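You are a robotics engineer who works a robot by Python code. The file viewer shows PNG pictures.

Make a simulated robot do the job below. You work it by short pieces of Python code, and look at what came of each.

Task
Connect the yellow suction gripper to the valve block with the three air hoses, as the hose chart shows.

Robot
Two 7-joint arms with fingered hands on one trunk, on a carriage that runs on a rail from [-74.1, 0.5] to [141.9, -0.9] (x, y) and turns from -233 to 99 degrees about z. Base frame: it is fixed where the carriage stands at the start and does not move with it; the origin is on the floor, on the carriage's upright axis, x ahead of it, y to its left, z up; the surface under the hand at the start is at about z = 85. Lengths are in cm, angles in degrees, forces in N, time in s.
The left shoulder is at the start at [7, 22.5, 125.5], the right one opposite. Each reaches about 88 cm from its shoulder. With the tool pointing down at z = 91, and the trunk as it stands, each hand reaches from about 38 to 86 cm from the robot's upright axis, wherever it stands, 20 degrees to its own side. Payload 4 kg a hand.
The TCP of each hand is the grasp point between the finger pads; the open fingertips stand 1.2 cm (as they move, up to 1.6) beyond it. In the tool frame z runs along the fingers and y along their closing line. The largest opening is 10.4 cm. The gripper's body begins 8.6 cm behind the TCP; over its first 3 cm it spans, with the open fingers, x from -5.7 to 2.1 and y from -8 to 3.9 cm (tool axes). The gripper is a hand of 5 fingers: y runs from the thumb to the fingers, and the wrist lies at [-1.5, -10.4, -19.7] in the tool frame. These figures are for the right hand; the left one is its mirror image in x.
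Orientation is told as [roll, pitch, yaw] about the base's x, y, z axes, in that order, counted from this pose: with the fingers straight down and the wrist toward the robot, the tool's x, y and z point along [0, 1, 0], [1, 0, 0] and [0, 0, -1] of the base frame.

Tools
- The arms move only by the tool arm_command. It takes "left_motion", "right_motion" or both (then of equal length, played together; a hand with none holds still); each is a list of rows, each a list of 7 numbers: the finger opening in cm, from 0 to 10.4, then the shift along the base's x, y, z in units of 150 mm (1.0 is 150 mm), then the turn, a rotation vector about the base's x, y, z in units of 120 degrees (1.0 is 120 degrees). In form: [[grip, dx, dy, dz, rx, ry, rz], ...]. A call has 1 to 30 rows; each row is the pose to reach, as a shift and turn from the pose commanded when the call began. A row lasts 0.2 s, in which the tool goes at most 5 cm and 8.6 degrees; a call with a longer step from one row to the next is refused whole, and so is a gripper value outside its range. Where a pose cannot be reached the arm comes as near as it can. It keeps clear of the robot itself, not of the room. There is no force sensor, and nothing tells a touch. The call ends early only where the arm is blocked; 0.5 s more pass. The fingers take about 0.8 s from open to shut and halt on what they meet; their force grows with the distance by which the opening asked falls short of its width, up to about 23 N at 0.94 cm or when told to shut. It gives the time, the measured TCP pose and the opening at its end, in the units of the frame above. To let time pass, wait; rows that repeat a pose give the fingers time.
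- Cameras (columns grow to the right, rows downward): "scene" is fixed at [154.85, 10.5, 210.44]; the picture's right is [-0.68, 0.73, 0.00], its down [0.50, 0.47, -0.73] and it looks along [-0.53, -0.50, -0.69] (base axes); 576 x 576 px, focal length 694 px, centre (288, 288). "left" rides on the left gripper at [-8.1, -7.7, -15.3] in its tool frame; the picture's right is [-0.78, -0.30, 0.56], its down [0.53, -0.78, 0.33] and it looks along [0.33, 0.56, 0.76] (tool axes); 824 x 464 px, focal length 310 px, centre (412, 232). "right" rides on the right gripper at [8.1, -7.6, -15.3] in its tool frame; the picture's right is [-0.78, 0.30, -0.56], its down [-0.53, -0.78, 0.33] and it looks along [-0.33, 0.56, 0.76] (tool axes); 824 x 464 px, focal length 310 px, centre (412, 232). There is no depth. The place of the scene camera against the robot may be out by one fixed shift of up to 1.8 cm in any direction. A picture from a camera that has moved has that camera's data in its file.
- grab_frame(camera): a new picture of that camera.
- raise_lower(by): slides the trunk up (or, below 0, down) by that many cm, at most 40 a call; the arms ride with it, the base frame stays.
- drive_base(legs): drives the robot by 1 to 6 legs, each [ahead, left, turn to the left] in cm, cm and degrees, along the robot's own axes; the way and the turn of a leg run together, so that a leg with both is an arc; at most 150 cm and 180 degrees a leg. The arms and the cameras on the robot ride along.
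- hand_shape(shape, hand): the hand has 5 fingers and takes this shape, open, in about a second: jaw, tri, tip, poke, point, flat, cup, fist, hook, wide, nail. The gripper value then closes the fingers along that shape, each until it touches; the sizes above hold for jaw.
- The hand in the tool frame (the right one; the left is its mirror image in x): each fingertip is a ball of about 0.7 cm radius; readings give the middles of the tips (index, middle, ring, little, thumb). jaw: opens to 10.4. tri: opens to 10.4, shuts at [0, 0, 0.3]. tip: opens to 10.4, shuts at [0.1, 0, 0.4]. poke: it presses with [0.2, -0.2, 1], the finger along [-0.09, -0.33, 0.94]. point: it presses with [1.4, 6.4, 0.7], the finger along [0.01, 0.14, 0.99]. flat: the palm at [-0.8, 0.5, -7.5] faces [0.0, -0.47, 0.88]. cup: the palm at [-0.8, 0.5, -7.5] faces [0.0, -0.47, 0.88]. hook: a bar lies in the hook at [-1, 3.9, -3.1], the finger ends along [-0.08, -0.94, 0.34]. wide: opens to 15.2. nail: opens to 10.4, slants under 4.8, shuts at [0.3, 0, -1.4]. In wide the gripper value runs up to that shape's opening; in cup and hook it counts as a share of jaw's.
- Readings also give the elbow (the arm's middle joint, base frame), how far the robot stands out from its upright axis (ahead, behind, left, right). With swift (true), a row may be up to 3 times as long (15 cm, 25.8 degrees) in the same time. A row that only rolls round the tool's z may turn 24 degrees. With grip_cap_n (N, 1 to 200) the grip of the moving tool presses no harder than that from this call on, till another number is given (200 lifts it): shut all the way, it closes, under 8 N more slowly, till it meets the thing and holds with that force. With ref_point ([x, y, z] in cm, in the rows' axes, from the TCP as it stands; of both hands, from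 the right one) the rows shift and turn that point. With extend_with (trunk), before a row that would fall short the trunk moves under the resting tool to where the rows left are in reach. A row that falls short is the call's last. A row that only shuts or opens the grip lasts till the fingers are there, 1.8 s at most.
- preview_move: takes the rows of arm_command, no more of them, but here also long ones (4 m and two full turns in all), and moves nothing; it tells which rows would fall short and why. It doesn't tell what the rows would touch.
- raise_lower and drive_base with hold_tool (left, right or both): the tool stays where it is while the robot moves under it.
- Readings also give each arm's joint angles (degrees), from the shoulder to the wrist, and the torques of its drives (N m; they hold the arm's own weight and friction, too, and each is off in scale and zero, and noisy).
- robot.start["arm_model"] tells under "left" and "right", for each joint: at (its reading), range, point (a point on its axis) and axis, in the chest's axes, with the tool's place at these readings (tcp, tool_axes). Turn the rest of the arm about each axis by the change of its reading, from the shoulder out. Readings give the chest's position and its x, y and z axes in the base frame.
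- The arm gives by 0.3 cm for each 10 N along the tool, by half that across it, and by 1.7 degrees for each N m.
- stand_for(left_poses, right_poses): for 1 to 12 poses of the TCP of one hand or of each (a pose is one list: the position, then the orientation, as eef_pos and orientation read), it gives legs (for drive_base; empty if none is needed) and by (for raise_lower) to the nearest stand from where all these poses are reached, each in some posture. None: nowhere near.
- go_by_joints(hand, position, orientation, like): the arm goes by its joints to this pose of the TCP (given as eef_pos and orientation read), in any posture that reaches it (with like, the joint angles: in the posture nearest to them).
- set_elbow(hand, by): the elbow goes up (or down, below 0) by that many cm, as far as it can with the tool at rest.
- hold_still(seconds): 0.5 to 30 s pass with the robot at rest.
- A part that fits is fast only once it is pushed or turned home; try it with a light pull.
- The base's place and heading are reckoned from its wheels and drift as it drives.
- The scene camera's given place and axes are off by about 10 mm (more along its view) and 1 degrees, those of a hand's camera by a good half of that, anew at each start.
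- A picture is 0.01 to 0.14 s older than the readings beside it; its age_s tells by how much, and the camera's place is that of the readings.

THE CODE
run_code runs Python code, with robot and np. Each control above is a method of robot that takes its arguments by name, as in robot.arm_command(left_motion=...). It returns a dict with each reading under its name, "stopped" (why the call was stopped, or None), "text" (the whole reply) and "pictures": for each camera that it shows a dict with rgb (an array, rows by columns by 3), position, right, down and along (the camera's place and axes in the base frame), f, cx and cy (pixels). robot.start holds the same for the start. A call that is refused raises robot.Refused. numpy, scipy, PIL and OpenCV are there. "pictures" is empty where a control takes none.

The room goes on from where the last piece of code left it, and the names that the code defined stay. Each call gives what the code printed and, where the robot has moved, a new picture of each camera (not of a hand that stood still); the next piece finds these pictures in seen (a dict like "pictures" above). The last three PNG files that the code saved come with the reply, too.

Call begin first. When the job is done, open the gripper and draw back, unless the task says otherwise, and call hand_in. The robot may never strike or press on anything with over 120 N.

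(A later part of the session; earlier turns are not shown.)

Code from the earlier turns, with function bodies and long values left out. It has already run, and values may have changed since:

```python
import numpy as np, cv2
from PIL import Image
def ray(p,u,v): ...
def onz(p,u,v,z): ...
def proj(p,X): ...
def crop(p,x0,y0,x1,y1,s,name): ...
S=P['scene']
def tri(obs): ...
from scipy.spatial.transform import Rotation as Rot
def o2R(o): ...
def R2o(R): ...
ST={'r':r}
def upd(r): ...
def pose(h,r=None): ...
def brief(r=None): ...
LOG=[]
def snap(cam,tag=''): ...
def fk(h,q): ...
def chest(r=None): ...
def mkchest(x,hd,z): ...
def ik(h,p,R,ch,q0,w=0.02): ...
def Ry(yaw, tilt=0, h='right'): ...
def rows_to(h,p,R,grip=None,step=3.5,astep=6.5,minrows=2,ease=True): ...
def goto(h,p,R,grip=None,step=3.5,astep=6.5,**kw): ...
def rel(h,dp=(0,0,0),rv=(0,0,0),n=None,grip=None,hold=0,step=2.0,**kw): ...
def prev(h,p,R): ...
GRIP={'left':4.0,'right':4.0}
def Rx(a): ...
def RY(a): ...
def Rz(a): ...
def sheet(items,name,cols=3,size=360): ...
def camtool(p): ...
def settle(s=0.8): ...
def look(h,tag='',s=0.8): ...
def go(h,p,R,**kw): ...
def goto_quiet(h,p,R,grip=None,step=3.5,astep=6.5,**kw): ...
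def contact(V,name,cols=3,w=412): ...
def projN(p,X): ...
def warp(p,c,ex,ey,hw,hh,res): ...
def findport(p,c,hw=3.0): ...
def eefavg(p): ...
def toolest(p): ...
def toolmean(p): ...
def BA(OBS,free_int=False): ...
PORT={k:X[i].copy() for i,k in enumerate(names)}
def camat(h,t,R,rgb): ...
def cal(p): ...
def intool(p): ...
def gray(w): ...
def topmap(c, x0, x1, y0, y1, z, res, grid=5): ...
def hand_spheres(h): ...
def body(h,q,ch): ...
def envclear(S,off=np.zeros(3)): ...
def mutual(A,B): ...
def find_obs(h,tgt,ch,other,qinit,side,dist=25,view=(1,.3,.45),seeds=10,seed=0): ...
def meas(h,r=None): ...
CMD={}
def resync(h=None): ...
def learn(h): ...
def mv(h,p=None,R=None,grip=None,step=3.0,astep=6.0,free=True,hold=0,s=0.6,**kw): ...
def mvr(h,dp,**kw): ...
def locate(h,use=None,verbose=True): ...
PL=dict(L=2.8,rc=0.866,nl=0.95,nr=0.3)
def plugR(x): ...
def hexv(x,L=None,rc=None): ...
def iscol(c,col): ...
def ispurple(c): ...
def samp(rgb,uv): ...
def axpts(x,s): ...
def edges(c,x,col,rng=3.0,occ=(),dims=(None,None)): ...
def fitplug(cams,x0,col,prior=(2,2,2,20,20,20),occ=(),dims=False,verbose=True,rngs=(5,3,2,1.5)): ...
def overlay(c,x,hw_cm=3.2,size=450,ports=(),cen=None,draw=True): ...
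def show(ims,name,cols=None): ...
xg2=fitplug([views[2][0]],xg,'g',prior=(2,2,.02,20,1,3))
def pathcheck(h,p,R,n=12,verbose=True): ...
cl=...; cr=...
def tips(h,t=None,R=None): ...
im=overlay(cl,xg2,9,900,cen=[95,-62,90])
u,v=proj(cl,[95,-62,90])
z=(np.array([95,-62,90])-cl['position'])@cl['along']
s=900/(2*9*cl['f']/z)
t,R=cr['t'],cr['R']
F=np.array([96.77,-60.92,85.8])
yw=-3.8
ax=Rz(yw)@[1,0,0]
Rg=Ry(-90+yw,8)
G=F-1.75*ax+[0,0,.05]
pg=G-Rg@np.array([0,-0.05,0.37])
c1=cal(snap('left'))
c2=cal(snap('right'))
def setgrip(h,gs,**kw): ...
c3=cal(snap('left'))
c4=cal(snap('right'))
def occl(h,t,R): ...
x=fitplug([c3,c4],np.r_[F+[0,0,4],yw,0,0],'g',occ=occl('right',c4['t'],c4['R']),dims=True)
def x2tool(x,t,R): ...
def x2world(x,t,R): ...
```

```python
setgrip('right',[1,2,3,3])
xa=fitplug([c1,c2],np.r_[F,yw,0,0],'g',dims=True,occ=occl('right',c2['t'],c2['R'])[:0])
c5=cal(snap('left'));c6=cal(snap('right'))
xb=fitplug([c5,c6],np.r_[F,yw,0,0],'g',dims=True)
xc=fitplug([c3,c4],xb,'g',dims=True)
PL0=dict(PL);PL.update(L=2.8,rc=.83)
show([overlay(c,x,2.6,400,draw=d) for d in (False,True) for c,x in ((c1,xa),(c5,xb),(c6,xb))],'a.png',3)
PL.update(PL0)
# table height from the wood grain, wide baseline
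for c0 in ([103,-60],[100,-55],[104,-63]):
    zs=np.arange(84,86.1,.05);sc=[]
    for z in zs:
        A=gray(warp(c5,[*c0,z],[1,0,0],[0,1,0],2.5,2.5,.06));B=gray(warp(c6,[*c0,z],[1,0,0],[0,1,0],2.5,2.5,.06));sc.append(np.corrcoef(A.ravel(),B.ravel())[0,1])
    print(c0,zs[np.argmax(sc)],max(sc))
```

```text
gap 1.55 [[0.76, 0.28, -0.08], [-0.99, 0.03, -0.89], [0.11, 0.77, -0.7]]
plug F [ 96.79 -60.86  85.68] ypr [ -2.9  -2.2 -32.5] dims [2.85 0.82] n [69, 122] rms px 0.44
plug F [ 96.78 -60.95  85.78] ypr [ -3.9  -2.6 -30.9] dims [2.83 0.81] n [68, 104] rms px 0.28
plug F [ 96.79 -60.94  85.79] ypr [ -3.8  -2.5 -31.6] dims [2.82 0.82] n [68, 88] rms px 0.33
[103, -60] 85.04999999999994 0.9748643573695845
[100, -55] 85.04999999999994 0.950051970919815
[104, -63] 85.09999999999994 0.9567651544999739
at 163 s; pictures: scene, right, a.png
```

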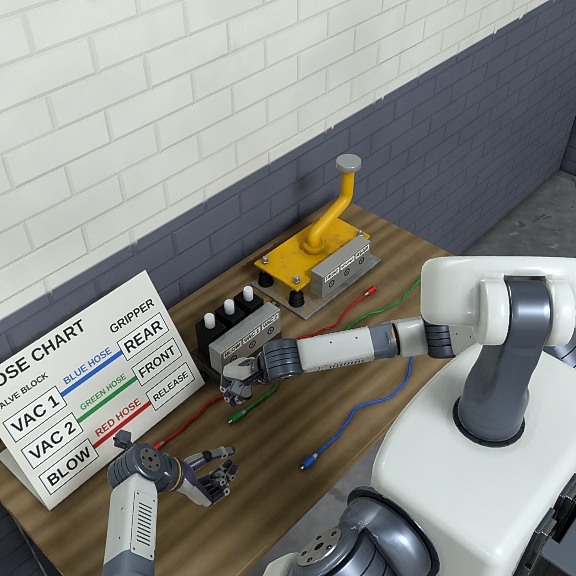

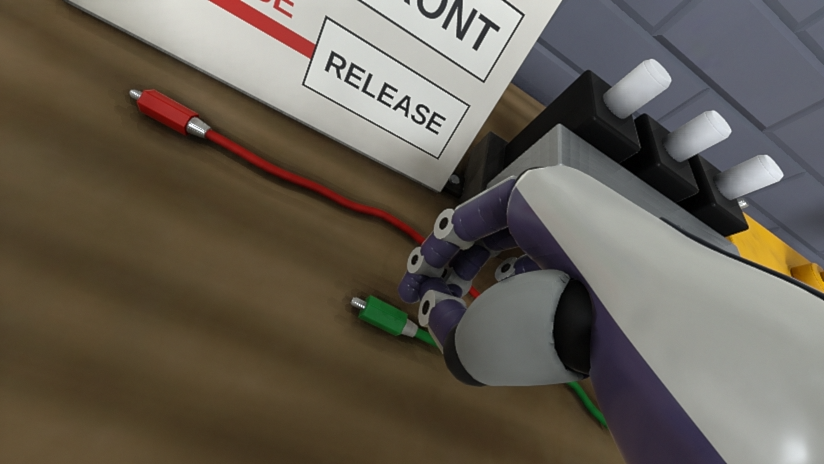

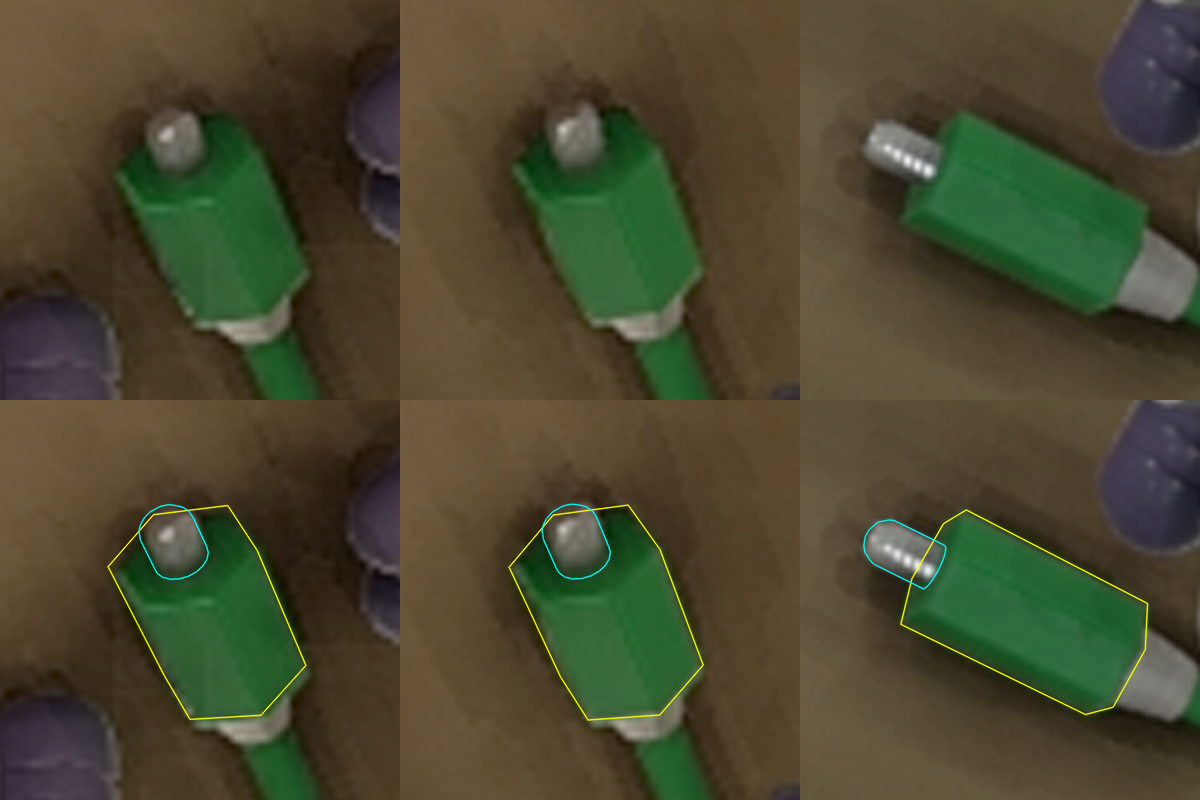

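```python
PL.update(L=2.8,rc=.80,nr=.28)
mvr('right',[0,4,1.5])
setgrip('right',[4,5,6,7,7])
setgrip('right',[5,4,3.2,3.2])
```

```text
gap 6.81 [[0.91, 4.2, 0.44], [-0.86, 4.17, 0.45], [-0.09, -4.29, 0.27]]
gap 3.02 [[0.97, 2.3, 0.39], [-0.85, 2.31, 0.44], [0.02, -2.38, 0.34]]
at 171 s; pictures: scene, right
```

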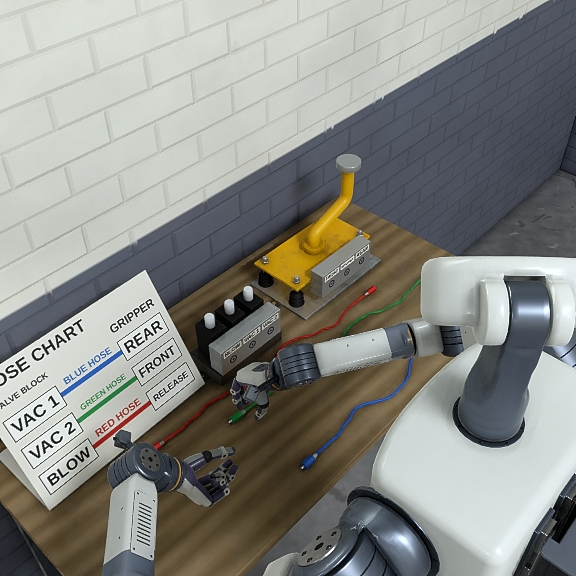

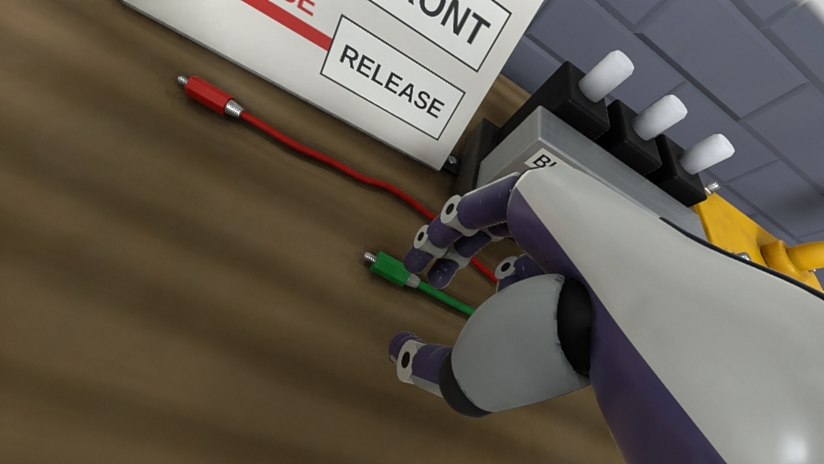

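```python
F=np.array([96.79,-60.94,85.75]);yw=-3.8;ax=Rz(yw)@[1,0,0]
Rg=Ry(-90+yw,4);G=F-1.7*ax;pg=G-Rg@np.array([0,-0.03,0.37]);print(pg)
mv('right',pg+[0,0,2.5],Rg,grip=2.8)
for dz in (0.4,0.2,0,-0.15,-0.3):
    mv('right',pg+[0,0,dz],Rg,step=.7,free=dz>0.1,s=.5)
    T=np.array(ST['r']['right_fingertips'])[[0,1,4]]
    print(dz,(meas('right')[0]-CMD['right'][0]).round(2),T[:,1],T[:,2],tips('right')[:,2],ST['r']['right_joint torques'])
c1=cal(snap('left'));c2=cal(snap('right'))
x=np.r_[F,yw,0,30]
show([overlay(c,x,4.5,550,draw=False) for c in (c1,c2)],'a.png',2)
```

```text
[ 95.07 -60.86  86.12]
0.4 [ 0.03 -0.01  0.03] [ 2.02  2.09 -2.24] [0.32 0.41 0.27] [86.3  86.09 86.29] [15.72, 0.8, 5.15, 5.22, -0.52, 0.29, 0.03]
0.2 [ 0.09 -0.04  0.11] [ 2.02  2.09 -2.24] [0.32 0.41 0.27] [86.18 85.97 86.17] [15.46, 0.42, 4.96, 5.15, -0.51, 0.3, 0.05]
0 [0.05 0.02 0.14] [ 2.02  2.14 -2.24] [0.32 0.34 0.27] [86.   85.87 85.99] [14.56, 0.57, 4.55, 4.97, -0.35, 0.29, 0.06]
-0.15 [0.14 0.04 0.25] [ 2.02  2.15 -2.24] [0.32 0.5  0.27] [85.96 85.67 85.94] [13.31, 1.03, 3.83, 4.1, -0.28, -0.03, 0.02]
-0.3 [ 0.13 -0.01  0.5 ] [ 2.02  2.03 -2.24] [0.32 0.42 0.27] [86.07 85.86 86.04] [12.37, 0.23, 3.18, 4.19, -0.02, 0.08, 0.08]
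at 179 s; pictures: scene, right, a.png
```

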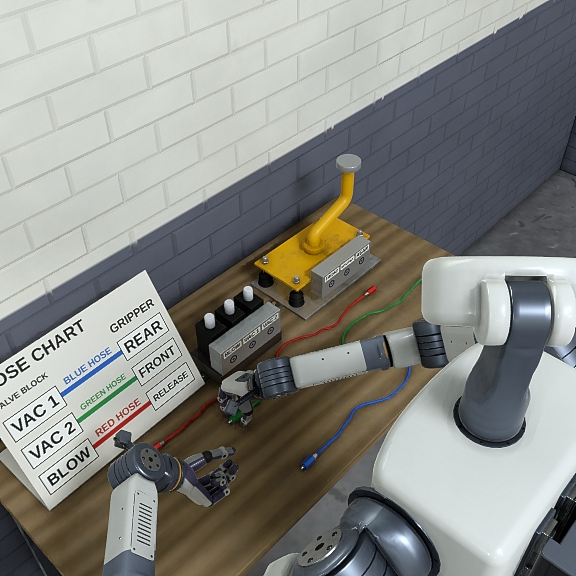

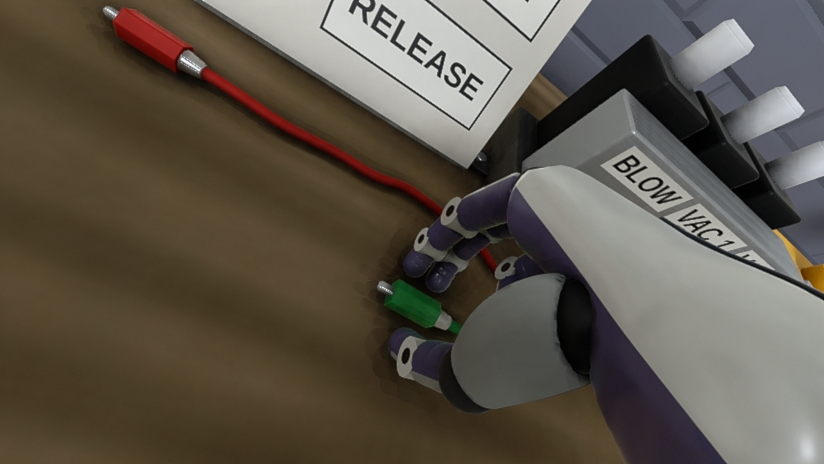

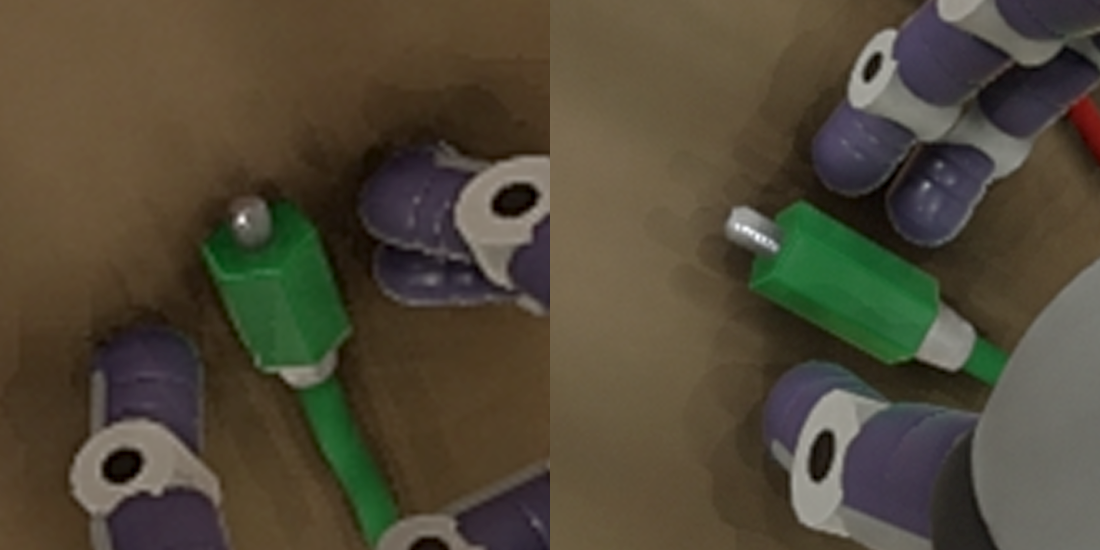

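```python
mv('right',pg+[0,0,.05],Rg,free=False)
setgrip('right',[2.3,1.9,1.5,1.0,0.6,0.6,0.6],grip_cap_n=6)
ims=[]
def both(x,hw=4.0,size=400,draw=False):
    global cl,cr
    cl=cal(snap('left'));cr=cal(snap('right'));return [overlay(c,x,hw,size,draw=draw) for c in (cl,cr)]
def fing(h): print('gap',ST['r'][h+'_finger_gap'],np.array(ST['r'][h+'_fingertips'])[[0,1,4]].tolist(),'dev',(meas(h)[0]-CMD[h][0]).round(2))
ims+=both(x)
for dz in (0.8,1.5):
    mvr('right',[0,0,dz],step=.4,free=False);fing('right');ims+=both(x+[0,0,1,0,0,0])
show(ims[0::2]+ims[1::2],'a.png',3)
```

```text
gap 1.51 [[0.77, 1.28, 0.39], [-0.85, 1.45, 0.28], [0.03, -1.16, 0.13]]
gap 0.96 [[0.89, 1.02, 0.34], [-0.94, 1.02, 0.25], [0.1, -0.84, 0.13]] dev [0.02 0.03 0.04]
gap 0.55 [[0.79, 0.98, 0.46], [-0.99, 0.96, 0.43], [-0.05, -1.11, 0.26]] dev [0.04 0.02 0.01]
at 187 s; pictures: scene, right, a.png
```

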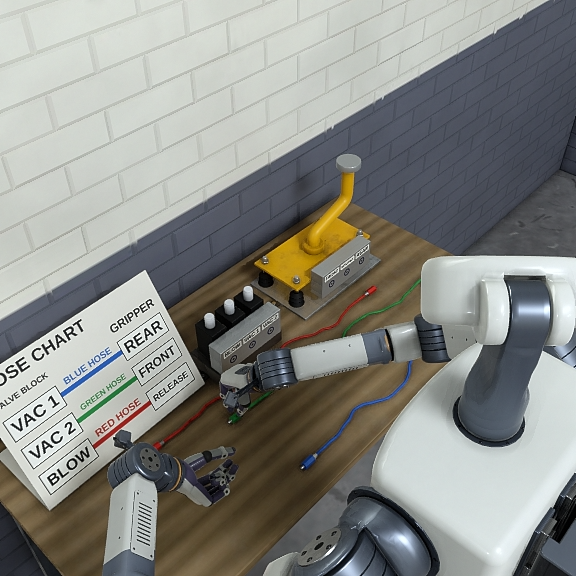

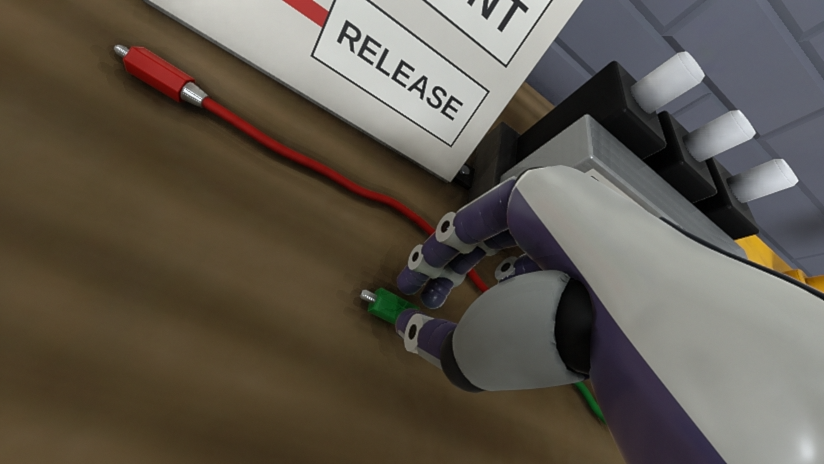

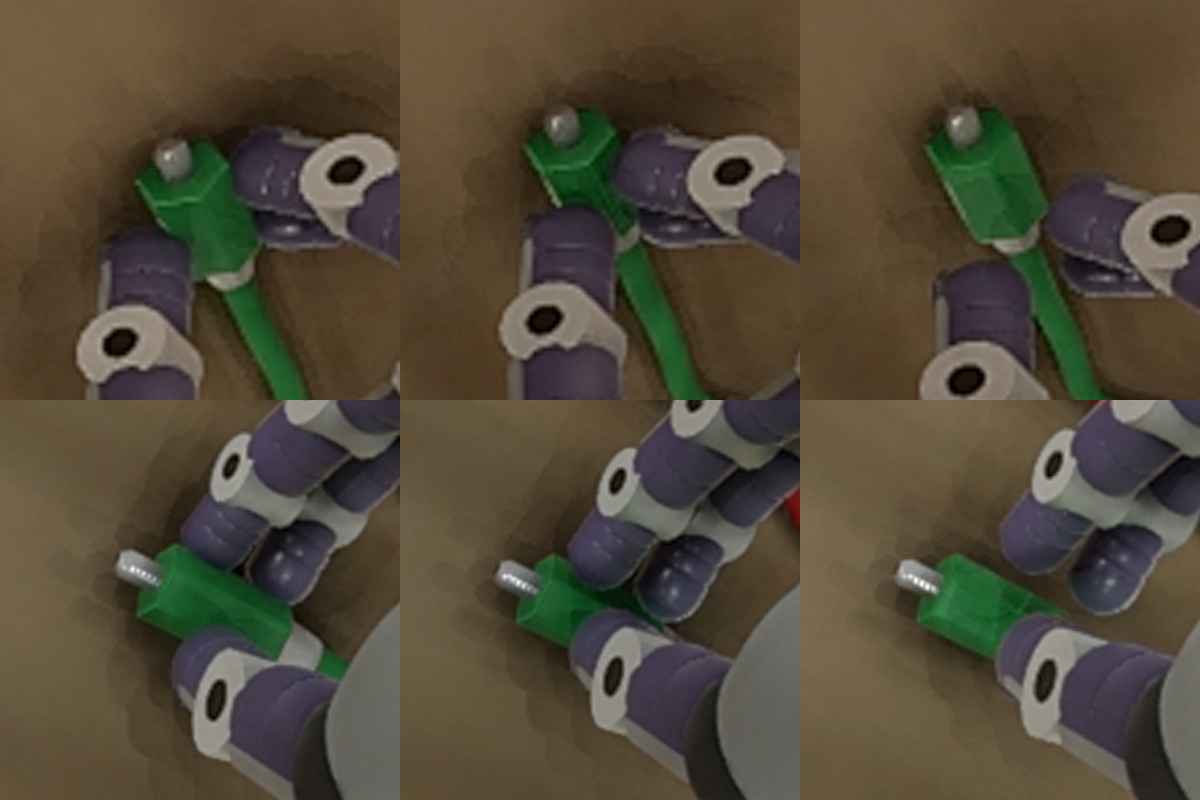

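```python
setgrip('right',[1.5,2.8,2.8])
def drawtips(im,c,Ts,cen,hw_cm,size,rad=(.7,.7,.8)):
    u,v=proj(c,cen);z=(np.array(cen)-c['position'])@c['along'];s=size/(2*hw_cm*c['f']/z)
    for T,r_ in zip(Ts,rad):
        uv=(proj(c,T)-[u,v])*s+size/2;cv2.circle(im,(int(uv[0]),int(uv[1])),int(r_*c['f']/((T-c['position'])@c['along'])*s),(255,128,0),1)
    return im
ims=[]
for i in (-8,-6):
    a_,b_=cal(LOG[i]),cal(LOG[i+1]);Tt=np.array(b_['st']['right_fingertips'])[[0,1,4]];Tw=Tt@b_['R'].T+b_['t']
    xx=fitplug([a_,b_],[96.79,-60.94,85.75,-3.8,0,30],'g',prior=(1,1,1,10,3,10));print(Tw,(Tw-xx[:3])@plugR(np.r_[xx[:5],0]))
    for c in (a_,b_): ims.append(drawtips(overlay(c,xx,3.5,550),c,Tw,axpts(xx,[-1])[0],3.5,550))
show(ims,'a.png',2)
```

```text
gap 2.71 [[0.77, 2.08, 0.39], [-0.89, 2.1, 0.39], [0.02, -2.22, 0.27]]
plug F [ 96.91 -60.91  85.98] ypr [-5.5  1.7 28.6] dims [2.8 0.8] n [63, 122] rms px 0.47
[[ 95.8  -63.    86.03]
 [ 94.19 -62.9   85.82]
 [ 95.39 -58.7   86.  ]] [[-0.9  -2.18  0.03]
 [-2.52 -2.24 -0.23]
 [-1.72  2.05 -0.02]]
plug F [ 96.84 -60.86  85.79] ypr [-2.5 -0.5 34.3] dims [2.8 0.8] n [36, 74] rms px 0.64
[[ 95.84 -62.14  86.01]
 [ 94.21 -62.21  86.01]
 [ 95.24 -59.66  86.21]] [[-0.94 -1.32  0.23]
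 [-2.57 -1.46  0.24]
 [-1.64  1.14  0.44]]
at 189 s; pictures: scene, right, a.png
```

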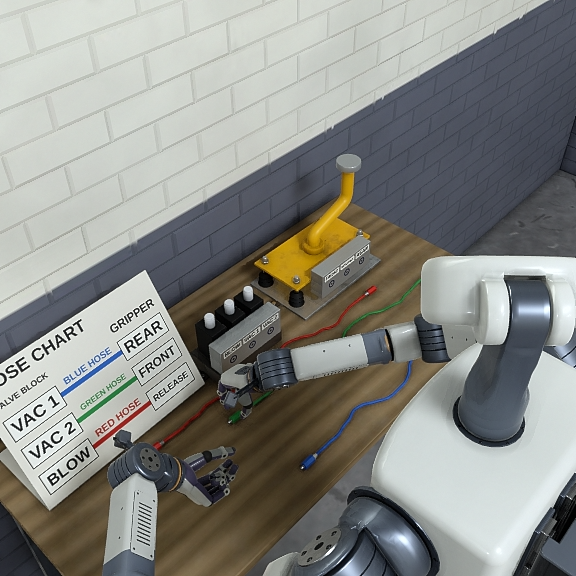

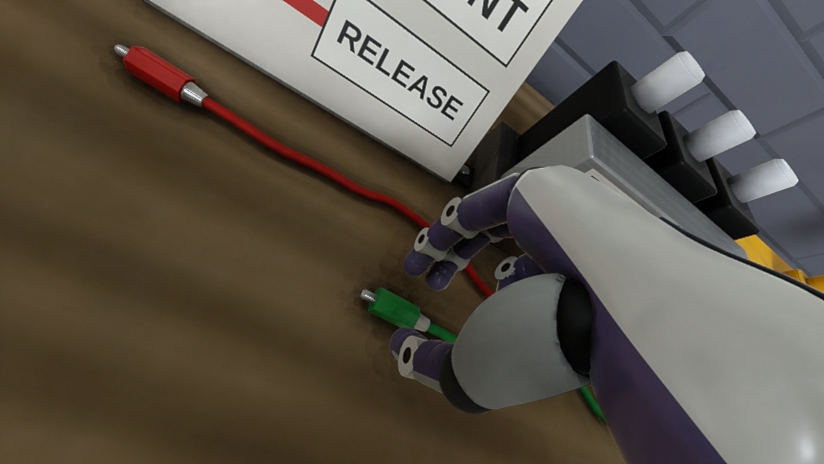

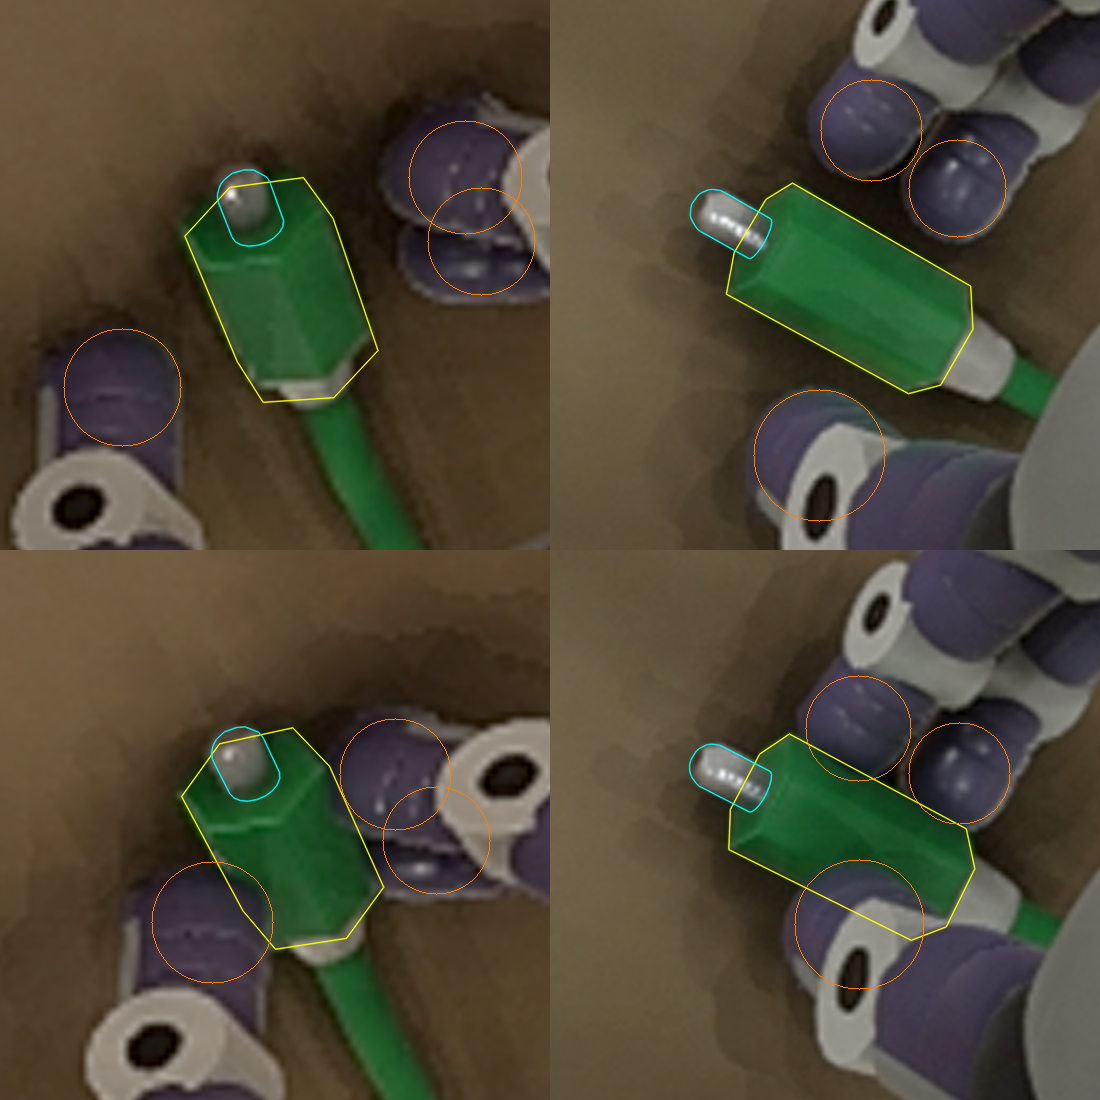

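```python
mvr('right',[0,4,4],free=True)
upd(robot.hand_shape(shape='nail',hand='right'));settle(.5);fing('right')
setgrip('right',[6,4,2.6,2.6],grip_cap_n=200)
Tt=np.array(ST['r']['right_fingertips']);mid=(Tt[0]+Tt[4])/2;print(mid)
F=np.array([96.82,-60.9,85.75]);yw=-3.8;ax=Rz(yw)@[1,0,0]
Rg=Ry(-90+yw,5);G=F-1.7*ax;pg=G-Rg@mid;print(pg)
mv('right',pg+[0,0,3],Rg)
for dz in (1.0,0.6,0.4,0.2,0):
    mv('right',pg+[0,0,dz],Rg,step=.7,free=dz>0.7,s=.5)
    T=np.array(ST['r']['right_fingertips'])[[0,4]]
    print(dz,(meas('right')[0]-CMD['right'][0]).round(2),T[:,1],T[:,2],tips('right')[[0,2],2],ST['r']['right_joint torques'])
x=np.r_[F,yw,0,30]
show(both(x,5,600),'a.png')
```

```text
gap 9.27 [[0.02, 5.77, 0.24], [-0.89, -0.34, -4.67], [-0.03, -5.94, 0.12]] dev [0.04 0.09 0.04]
gap 2.67 [[0.18, 2.02, -1.38], [-0.89, -0.34, -4.67], [0.27, -2.09, -1.5]]
[ 0.23 -0.03 -1.44]
[ 95.02 -60.82  84.3 ]
1.0 [ 0.06  0.13 -0.03] [ 2.02 -2.09] [-1.38 -1.5 ] [86.65 86.79] [15.39, 1.05, 4.79, 5.4, -0.49, 0.27, 0.05]
0.6 [-0.05  0.04  0.03] [ 2.02 -2.09] [-1.38 -1.5 ] [86.31 86.45] [15.02, 0.89, 4.84, 5.27, -0.5, 0.31, 0.04]
0.4 [-0.01  0.03 -0.02] [ 2.02 -2.09] [-1.38 -1.5 ] [86.06 86.2 ] [15.42, 0.27, 4.83, 5.2, -0.49, 0.31, 0.04]
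0.2 [0.05 0.05 0.04] [ 2.02 -2.09] [-1.38 -1.5 ] [85.92 86.06] [15.28, 0.43, 4.76, 5.28, -0.5, 0.31, 0.05]
0 [ 0.07  0.07 -0.02] [ 2.02 -2.09] [-1.38 -1.5 ] [85.66 85.8 ] [15.13, 0.85, 4.75, 5.27, -0.48, 0.29, 0.05]
at 203 s; pictures: scene, right, a.png
```

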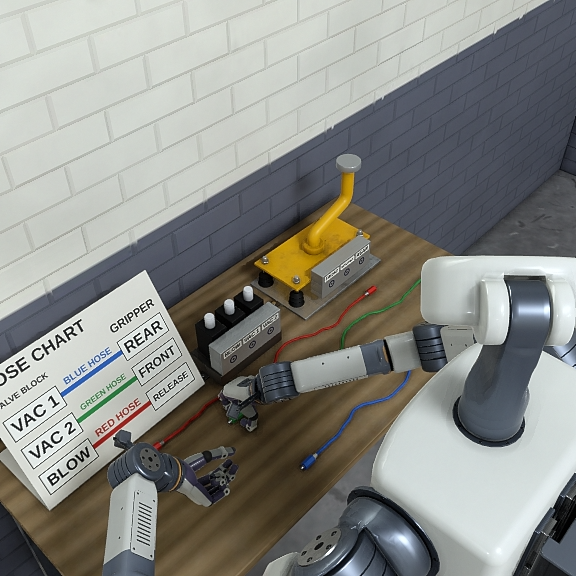

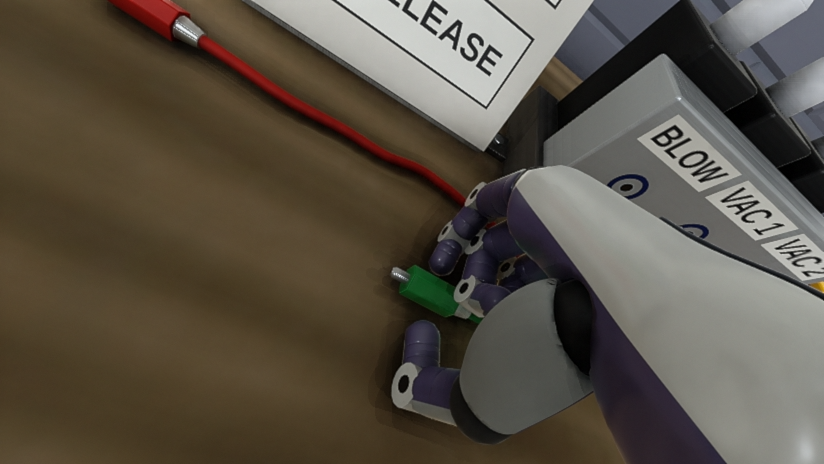

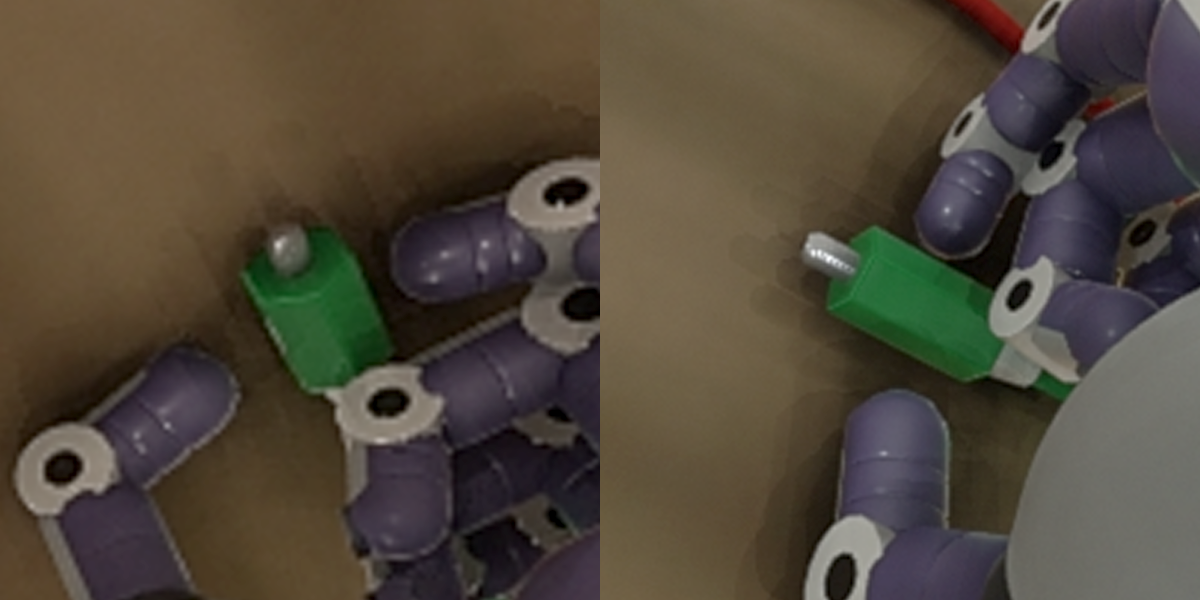

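```python
def jac(h,q):
    p,R,_=fk(h,q);J=np.zeros((6,7))
    for i in range(7):
        d=np.array(q,float);d[i]+=.1;p2,R2,_=fk(h,d);J[:3,i]=(p2-p)/100/np.radians(.1);J[3:,i]=Rot.from_matrix(R2@R.T).as_rotvec()/np.radians(.1)
    return J
def tq(h): return np.array(ST['r'][h+'_joint torques'])
def force(h,t0):
    J=jac(h,ST['r'][h+'_joint angles'])[:3];w=1/np.array([.35,.3,.12,.1,.03,.03,.02])
    f=np.linalg.lstsq((J*w).T,-(tq(h)-t0)*w,rcond=None)[0];return chest()[1]@f
t0=tq('right')
for dz in (-.15,-.3,-.45,-.6):
    mv('right',pg+[0,0,dz],Rg,step=.7,free=False,s=.5)
    T=np.array(ST['r']['right_fingertips'])[[0,1,4]];f=force('right',t0)
    print(dz,(meas('right')[0]-CMD['right'][0]).round(2),T[:,1],T[:,2],tips('right')[[0,2],2],f)
    if f[2]>1.5:break
ims=both(x)
setgrip('right',[0,0,0],grip_cap_n=5)
ims+=both(x)
mvr('right',[0,0,2.4],step=.6,free=False);fing('right');ims+=both(x+[0,0,1.5,0,0,0])
show(ims[0::2]+ims[1::2],'a.png',3)
```

```text
-0.15 [0.02 0.06 0.13] [ 2.11 -0.34 -2.09] [-1.42 -4.67 -1.5 ] [85.7 85.8] [-0.23 -0.01  2.33]
gap 1.15 [[0.3, 1.22, -1.36], [-0.87, -0.38, -5.51], [0.31, -1.35, -1.48]]
gap 1.14 [[0.41, 1.22, -1.42], [-0.91, -0.32, -5.64], [0.31, -1.35, -1.48]] dev [-0.04 -0.12 -0.06]
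at 208 s; pictures: scene, right, a.png
```

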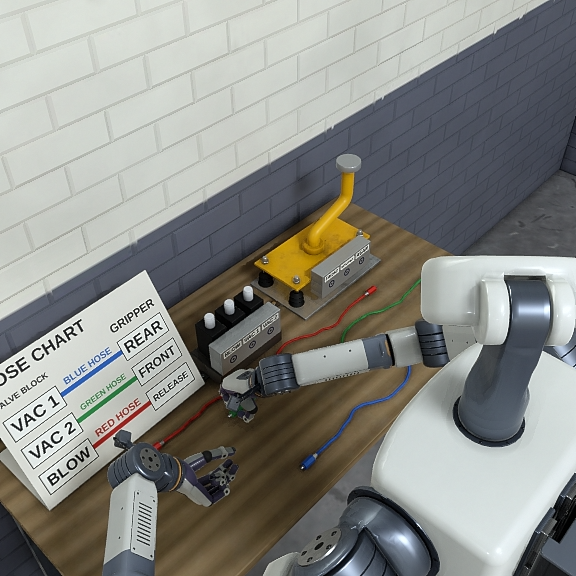

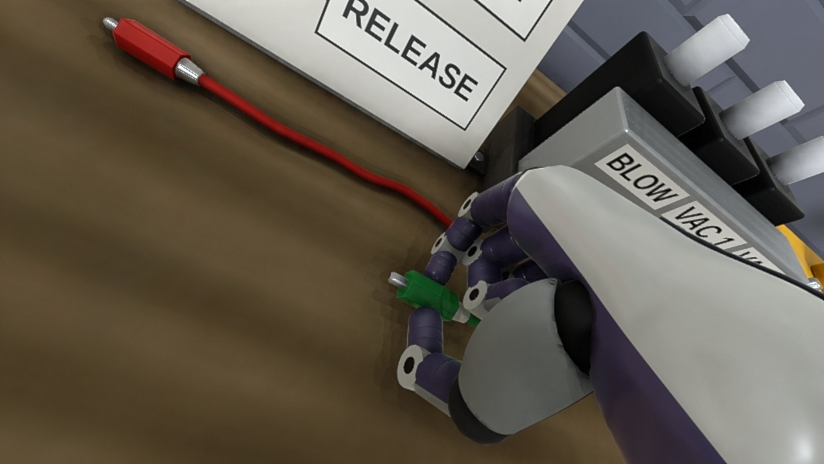

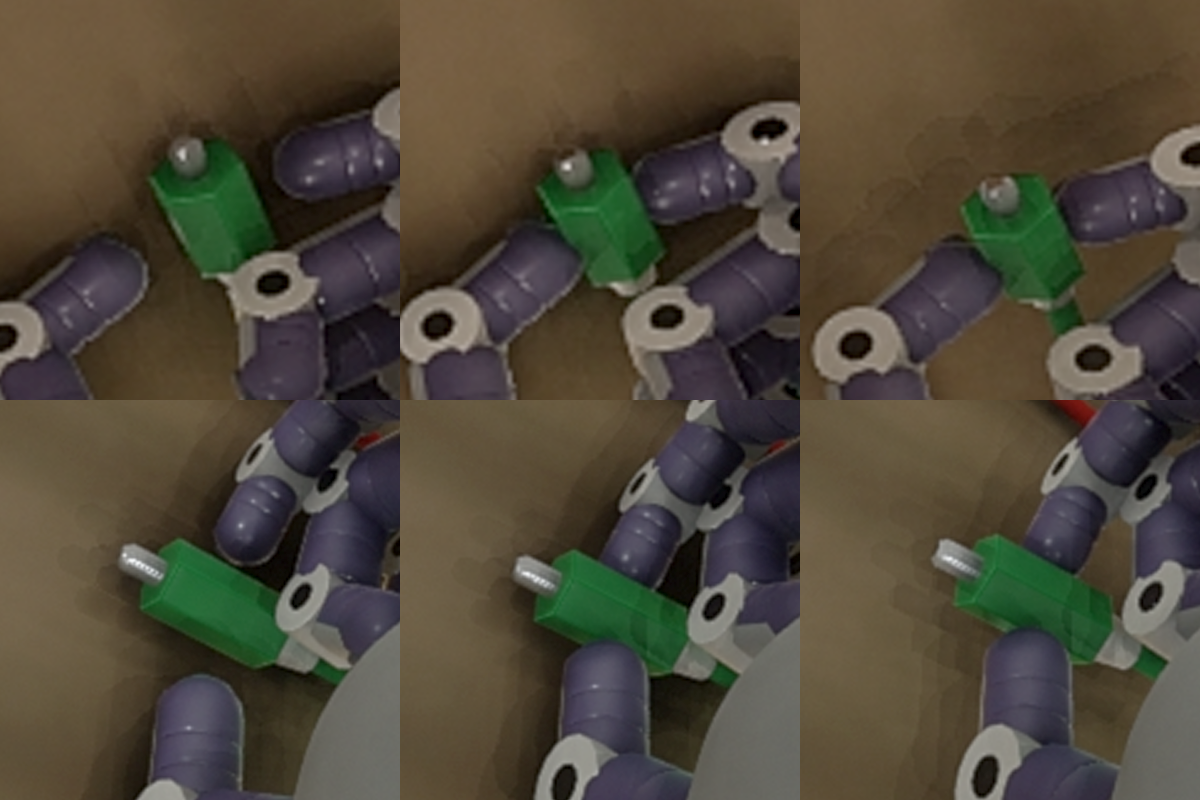

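```python
def occl(h,t,R):
    T=np.array(ST['r'][h+'_fingertips']);o=[]
    for k,r_,d in((0,.75,[0,.95,-.3]),(4,.9,[0,-.95,-.3])):
        for s in (0,.7,1.4,2.1): o.append((t+R@(T[k]+s*np.array(d)),r_+0.04*s))
    return o
INH={}
def inhand(h,col,hw=3.5,size=400,prior=(1,1,1,15,20,30),other=True):
    global cl,cr
    cl=cal(snap('left'));cr=cal(snap('right'));c=cr if h=='right' else cl
    cams=[cl,cr] if other else [c]
    x=fitplug(cams,x2world(INH[h],c['t'],c['R']),col,prior=prior,occ=occl(h,c['t'],c['R']),rngs=(6,4,3,2,1.5))
    INH[h]=x2tool(x,c['t'],c['R']);print('  in tool',INH[h].round(2))
    return x,[overlay(k,x,hw,size) for k in (cl,cr)]
INH['right']=x2tool(np.r_[F+[0,0,2.5],yw,-10,30],*meas('right'))
x,ims=inhand('right','g')
setgrip('right',[0,0,0],grip_cap_n=14)
x,i2=inhand('right','g');ims+=i2
mvr('right',[0,0,3.3],step=.7);fing('right')
x,i2=inhand('right','g');ims+=i2
show(ims[0::2]+ims[1::2],'a.png',3)
```

```text
plug F [ 96.84 -60.8   88.15] ypr [-1.  -5.  18.1] dims [2.8 0.8] n [38, 69] rms px 0.29
  in tool [   1.98   -0.28   -1.49   -2.7    -0.18 -161.6 ]
gap 0.84 [[0.58, 0.95, -1.44], [-0.85, -0.19, -5.81], [0.2, -1.35, -1.5]]
plug F [ 96.9  -60.59  88.21] ypr [ 4.7 -6.7 13.7] dims [2.8 0.8] n [35, 65] rms px 0.4
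  in tool [   2.02   -0.5    -1.55   -8.34    1.53 -165.51]
gap 0.84 [[0.58, 0.95, -1.44], [-0.92, -0.23, -5.87], [0.38, -1.36, -1.5]] dev [-0.05 -0.07 -0.07]
plug F [ 96.85 -60.66  91.44] ypr [ 1.6 -8.7 10.6] dims [2.8 0.8] n [40, 64] rms px 0.29
  in tool [   2.05   -0.36   -1.51   -5.33    3.55 -168.86]
at 212 s; pictures: scene, right, a.png
```

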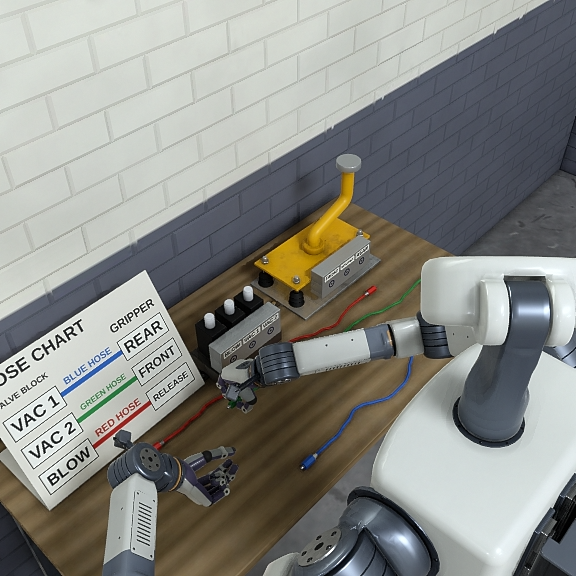

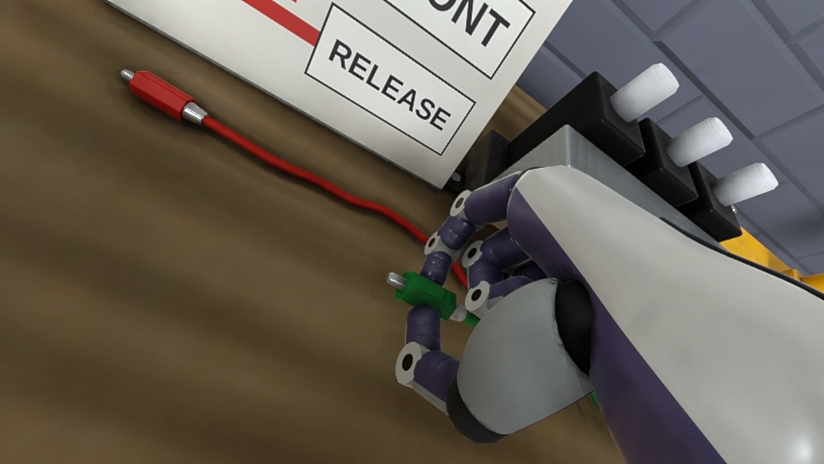

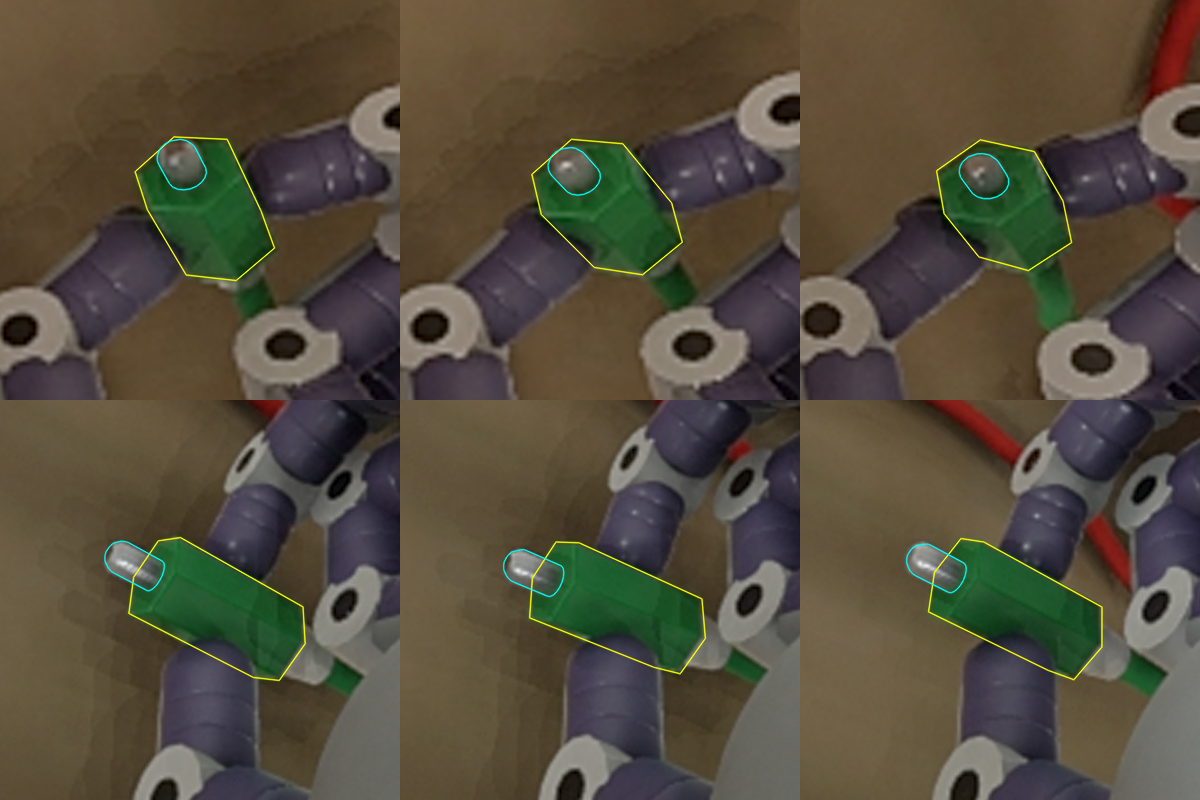

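```python
for p,R in [([86,-53,91],Ry(-135,5)),([76,-52,90.5],Ry(-178,5)),([75.5,-58,90],Ry(-185,3))]:
    w=pathcheck('right',p,R)
    if w[:,0].max()>.3 or w[:,3].min()<1: break
    mv('right',p,R,step=1.5,astep=4.5);fing('right')
brief()
ch=chest();qi,*_=ik('right',[75.5,-67.5,90],Ry(-185,3),ch,np.array(ST['r']['right_joint angles']))
O=find_obs('left',PORT['VAC2']+[0,1,0],ch,body('right',qi,ch),np.array(ST['r']['left_joint angles']),1,dist=27,view=(1,.3,.5),seeds=2)
```

```text
right ikerr 0.0 margin 25.0 env 3.7 other 5.9 q [ 10.   9. -25. 103. -21. -90.  69.]
gap 0.83 [[0.58, 0.95, -1.44], [-0.92, -0.23, -5.87], [0.41, -1.3, -1.55]] dev [ 0.08 -0.13  0.07]
right ikerr 0.0 margin 14.0 env 4.3 other 11.1 q [  13.   -4.   -4.   94.  -41. -101.   85.]
gap 0.83 [[0.58, 0.95, -1.44], [-0.92, -0.23, -5.87], [0.41, -1.3, -1.55]] dev [-0.   -0.04  0.07]
right ikerr 0.01 margin 7.0 env 3.8 other 17.0 q [  26.   -4.   -2.   74.  -40. -101.   93.]
gap 0.83 [[0.58, 0.95, -1.44], [-0.92, -0.23, -5.87], [0.61, -1.36, -1.45]] dev [0.04 0.04 0.12]
left [107.98, -48.62, 96.29] [41.6, 76.8, 34.0] gap 2.03 q [39.4, 35.9, -58.4, 86.8, 93.5, -69.4, 117.4]
right [75.48, -57.99, 90.15] [3.3, 0.1, 174.9] gap 0.83 q [37.3, 22.0, -44.9, 74.3, 7.2, -109.7, 122.5]
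stopped None t 219.9 base [103.9, -0.85, -89.8] chest [104.0, -0.7, 135.56]
0.14 [ 44.   4. -70.  63.  79. -39. 124.] [ 83.7 -55.4  94.4] [-72.  83. -68.] cam [ 99.1 -61.8 103.2] [590. 190.] 4.0 5.8
0.14 [ 44.   4. -70.  63.  79. -39. 124.] [ 83.7 -55.4  94.4] [-72.  83. -68.] cam [ 99.1 -61.8 103.2] [590. 190.] 4.0 5.8
at 220 s; pictures: scene, right
```

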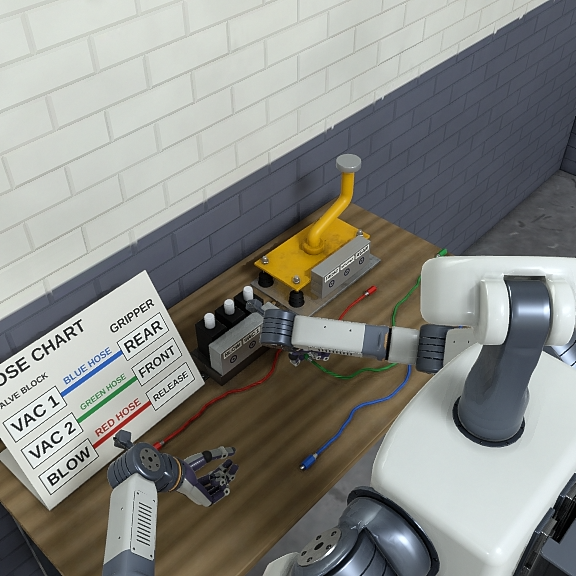

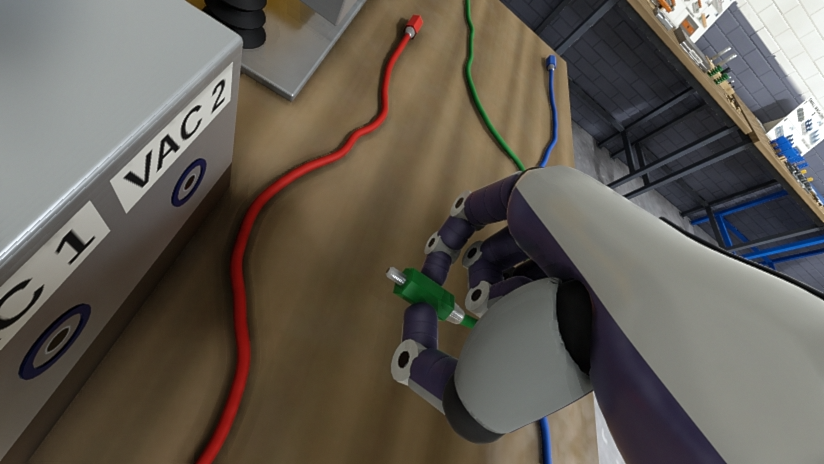

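```python
sc=snap('scene');crop(sc,300,220,520,400,5,'b.png');print(onz(sc,441,253,85.7),onz(S,433,271,85.7))
Robs=O[0][3];pobs=O[0][2]+[4,0,1.5]
w=pathcheck('left',pobs,Robs)
if w[:,0].max()<.3 and w[:,2].min()>3 and w[:,3].min()>1:
    mv('left',pobs,Robs)
    x,ims=inhand('right','g',size=550);show(ims,'a.png')
    for c in (cl,cr):
        for k in PORT:
            f=findport(c,PORT[k],2.6)
            if f: print(c['cam'],k,round(f[1],2),(f[0]-proj(c,PORT[k])).round(2),(f[2]-PORT[k]).round(2))
```

```text
[ 19.51 -58.2   85.7 ] [ 27.21 -55.57  85.7 ]
left ikerr 0.0 margin 31.0 env 5.5 other 3.0 q [ 39.   8. -59.  71.  72. -48. 123.]
plug F [ 75.7  -59.88  91.67] ypr [-91.5  -9.7  12.2] dims [2.8 0.8] n [19, 63] rms px 0.4
  in tool [   2.07   -0.24   -1.48   -3.63    6.31 -167.61]
left REAR 0.56 [-0.09  0.73] [-0.76  0.   -0.07]
left RELEASE 0.59 [-0.07  0.83] [-0.69  0.   -0.06]
left FRONT 0.59 [-0.08  0.89] [-0.6   0.   -0.06]
left VAC2 0.8 [-0.27  1.42] [-0.37  0.   -0.08]
left VAC1 0.82 [-0.41  1.95] [-0.34  0.   -0.1 ]
left BLOW 0.83 [-0.52  2.61] [-0.27  0.   -0.1 ]
right VAC2 0.81 [-1.49  1.38] [0.09 0.   0.03]
right VAC1 0.77 [-2.4   2.31] [0.07 0.   0.03]
at 223 s; pictures: scene, left, b.png, a.png
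```

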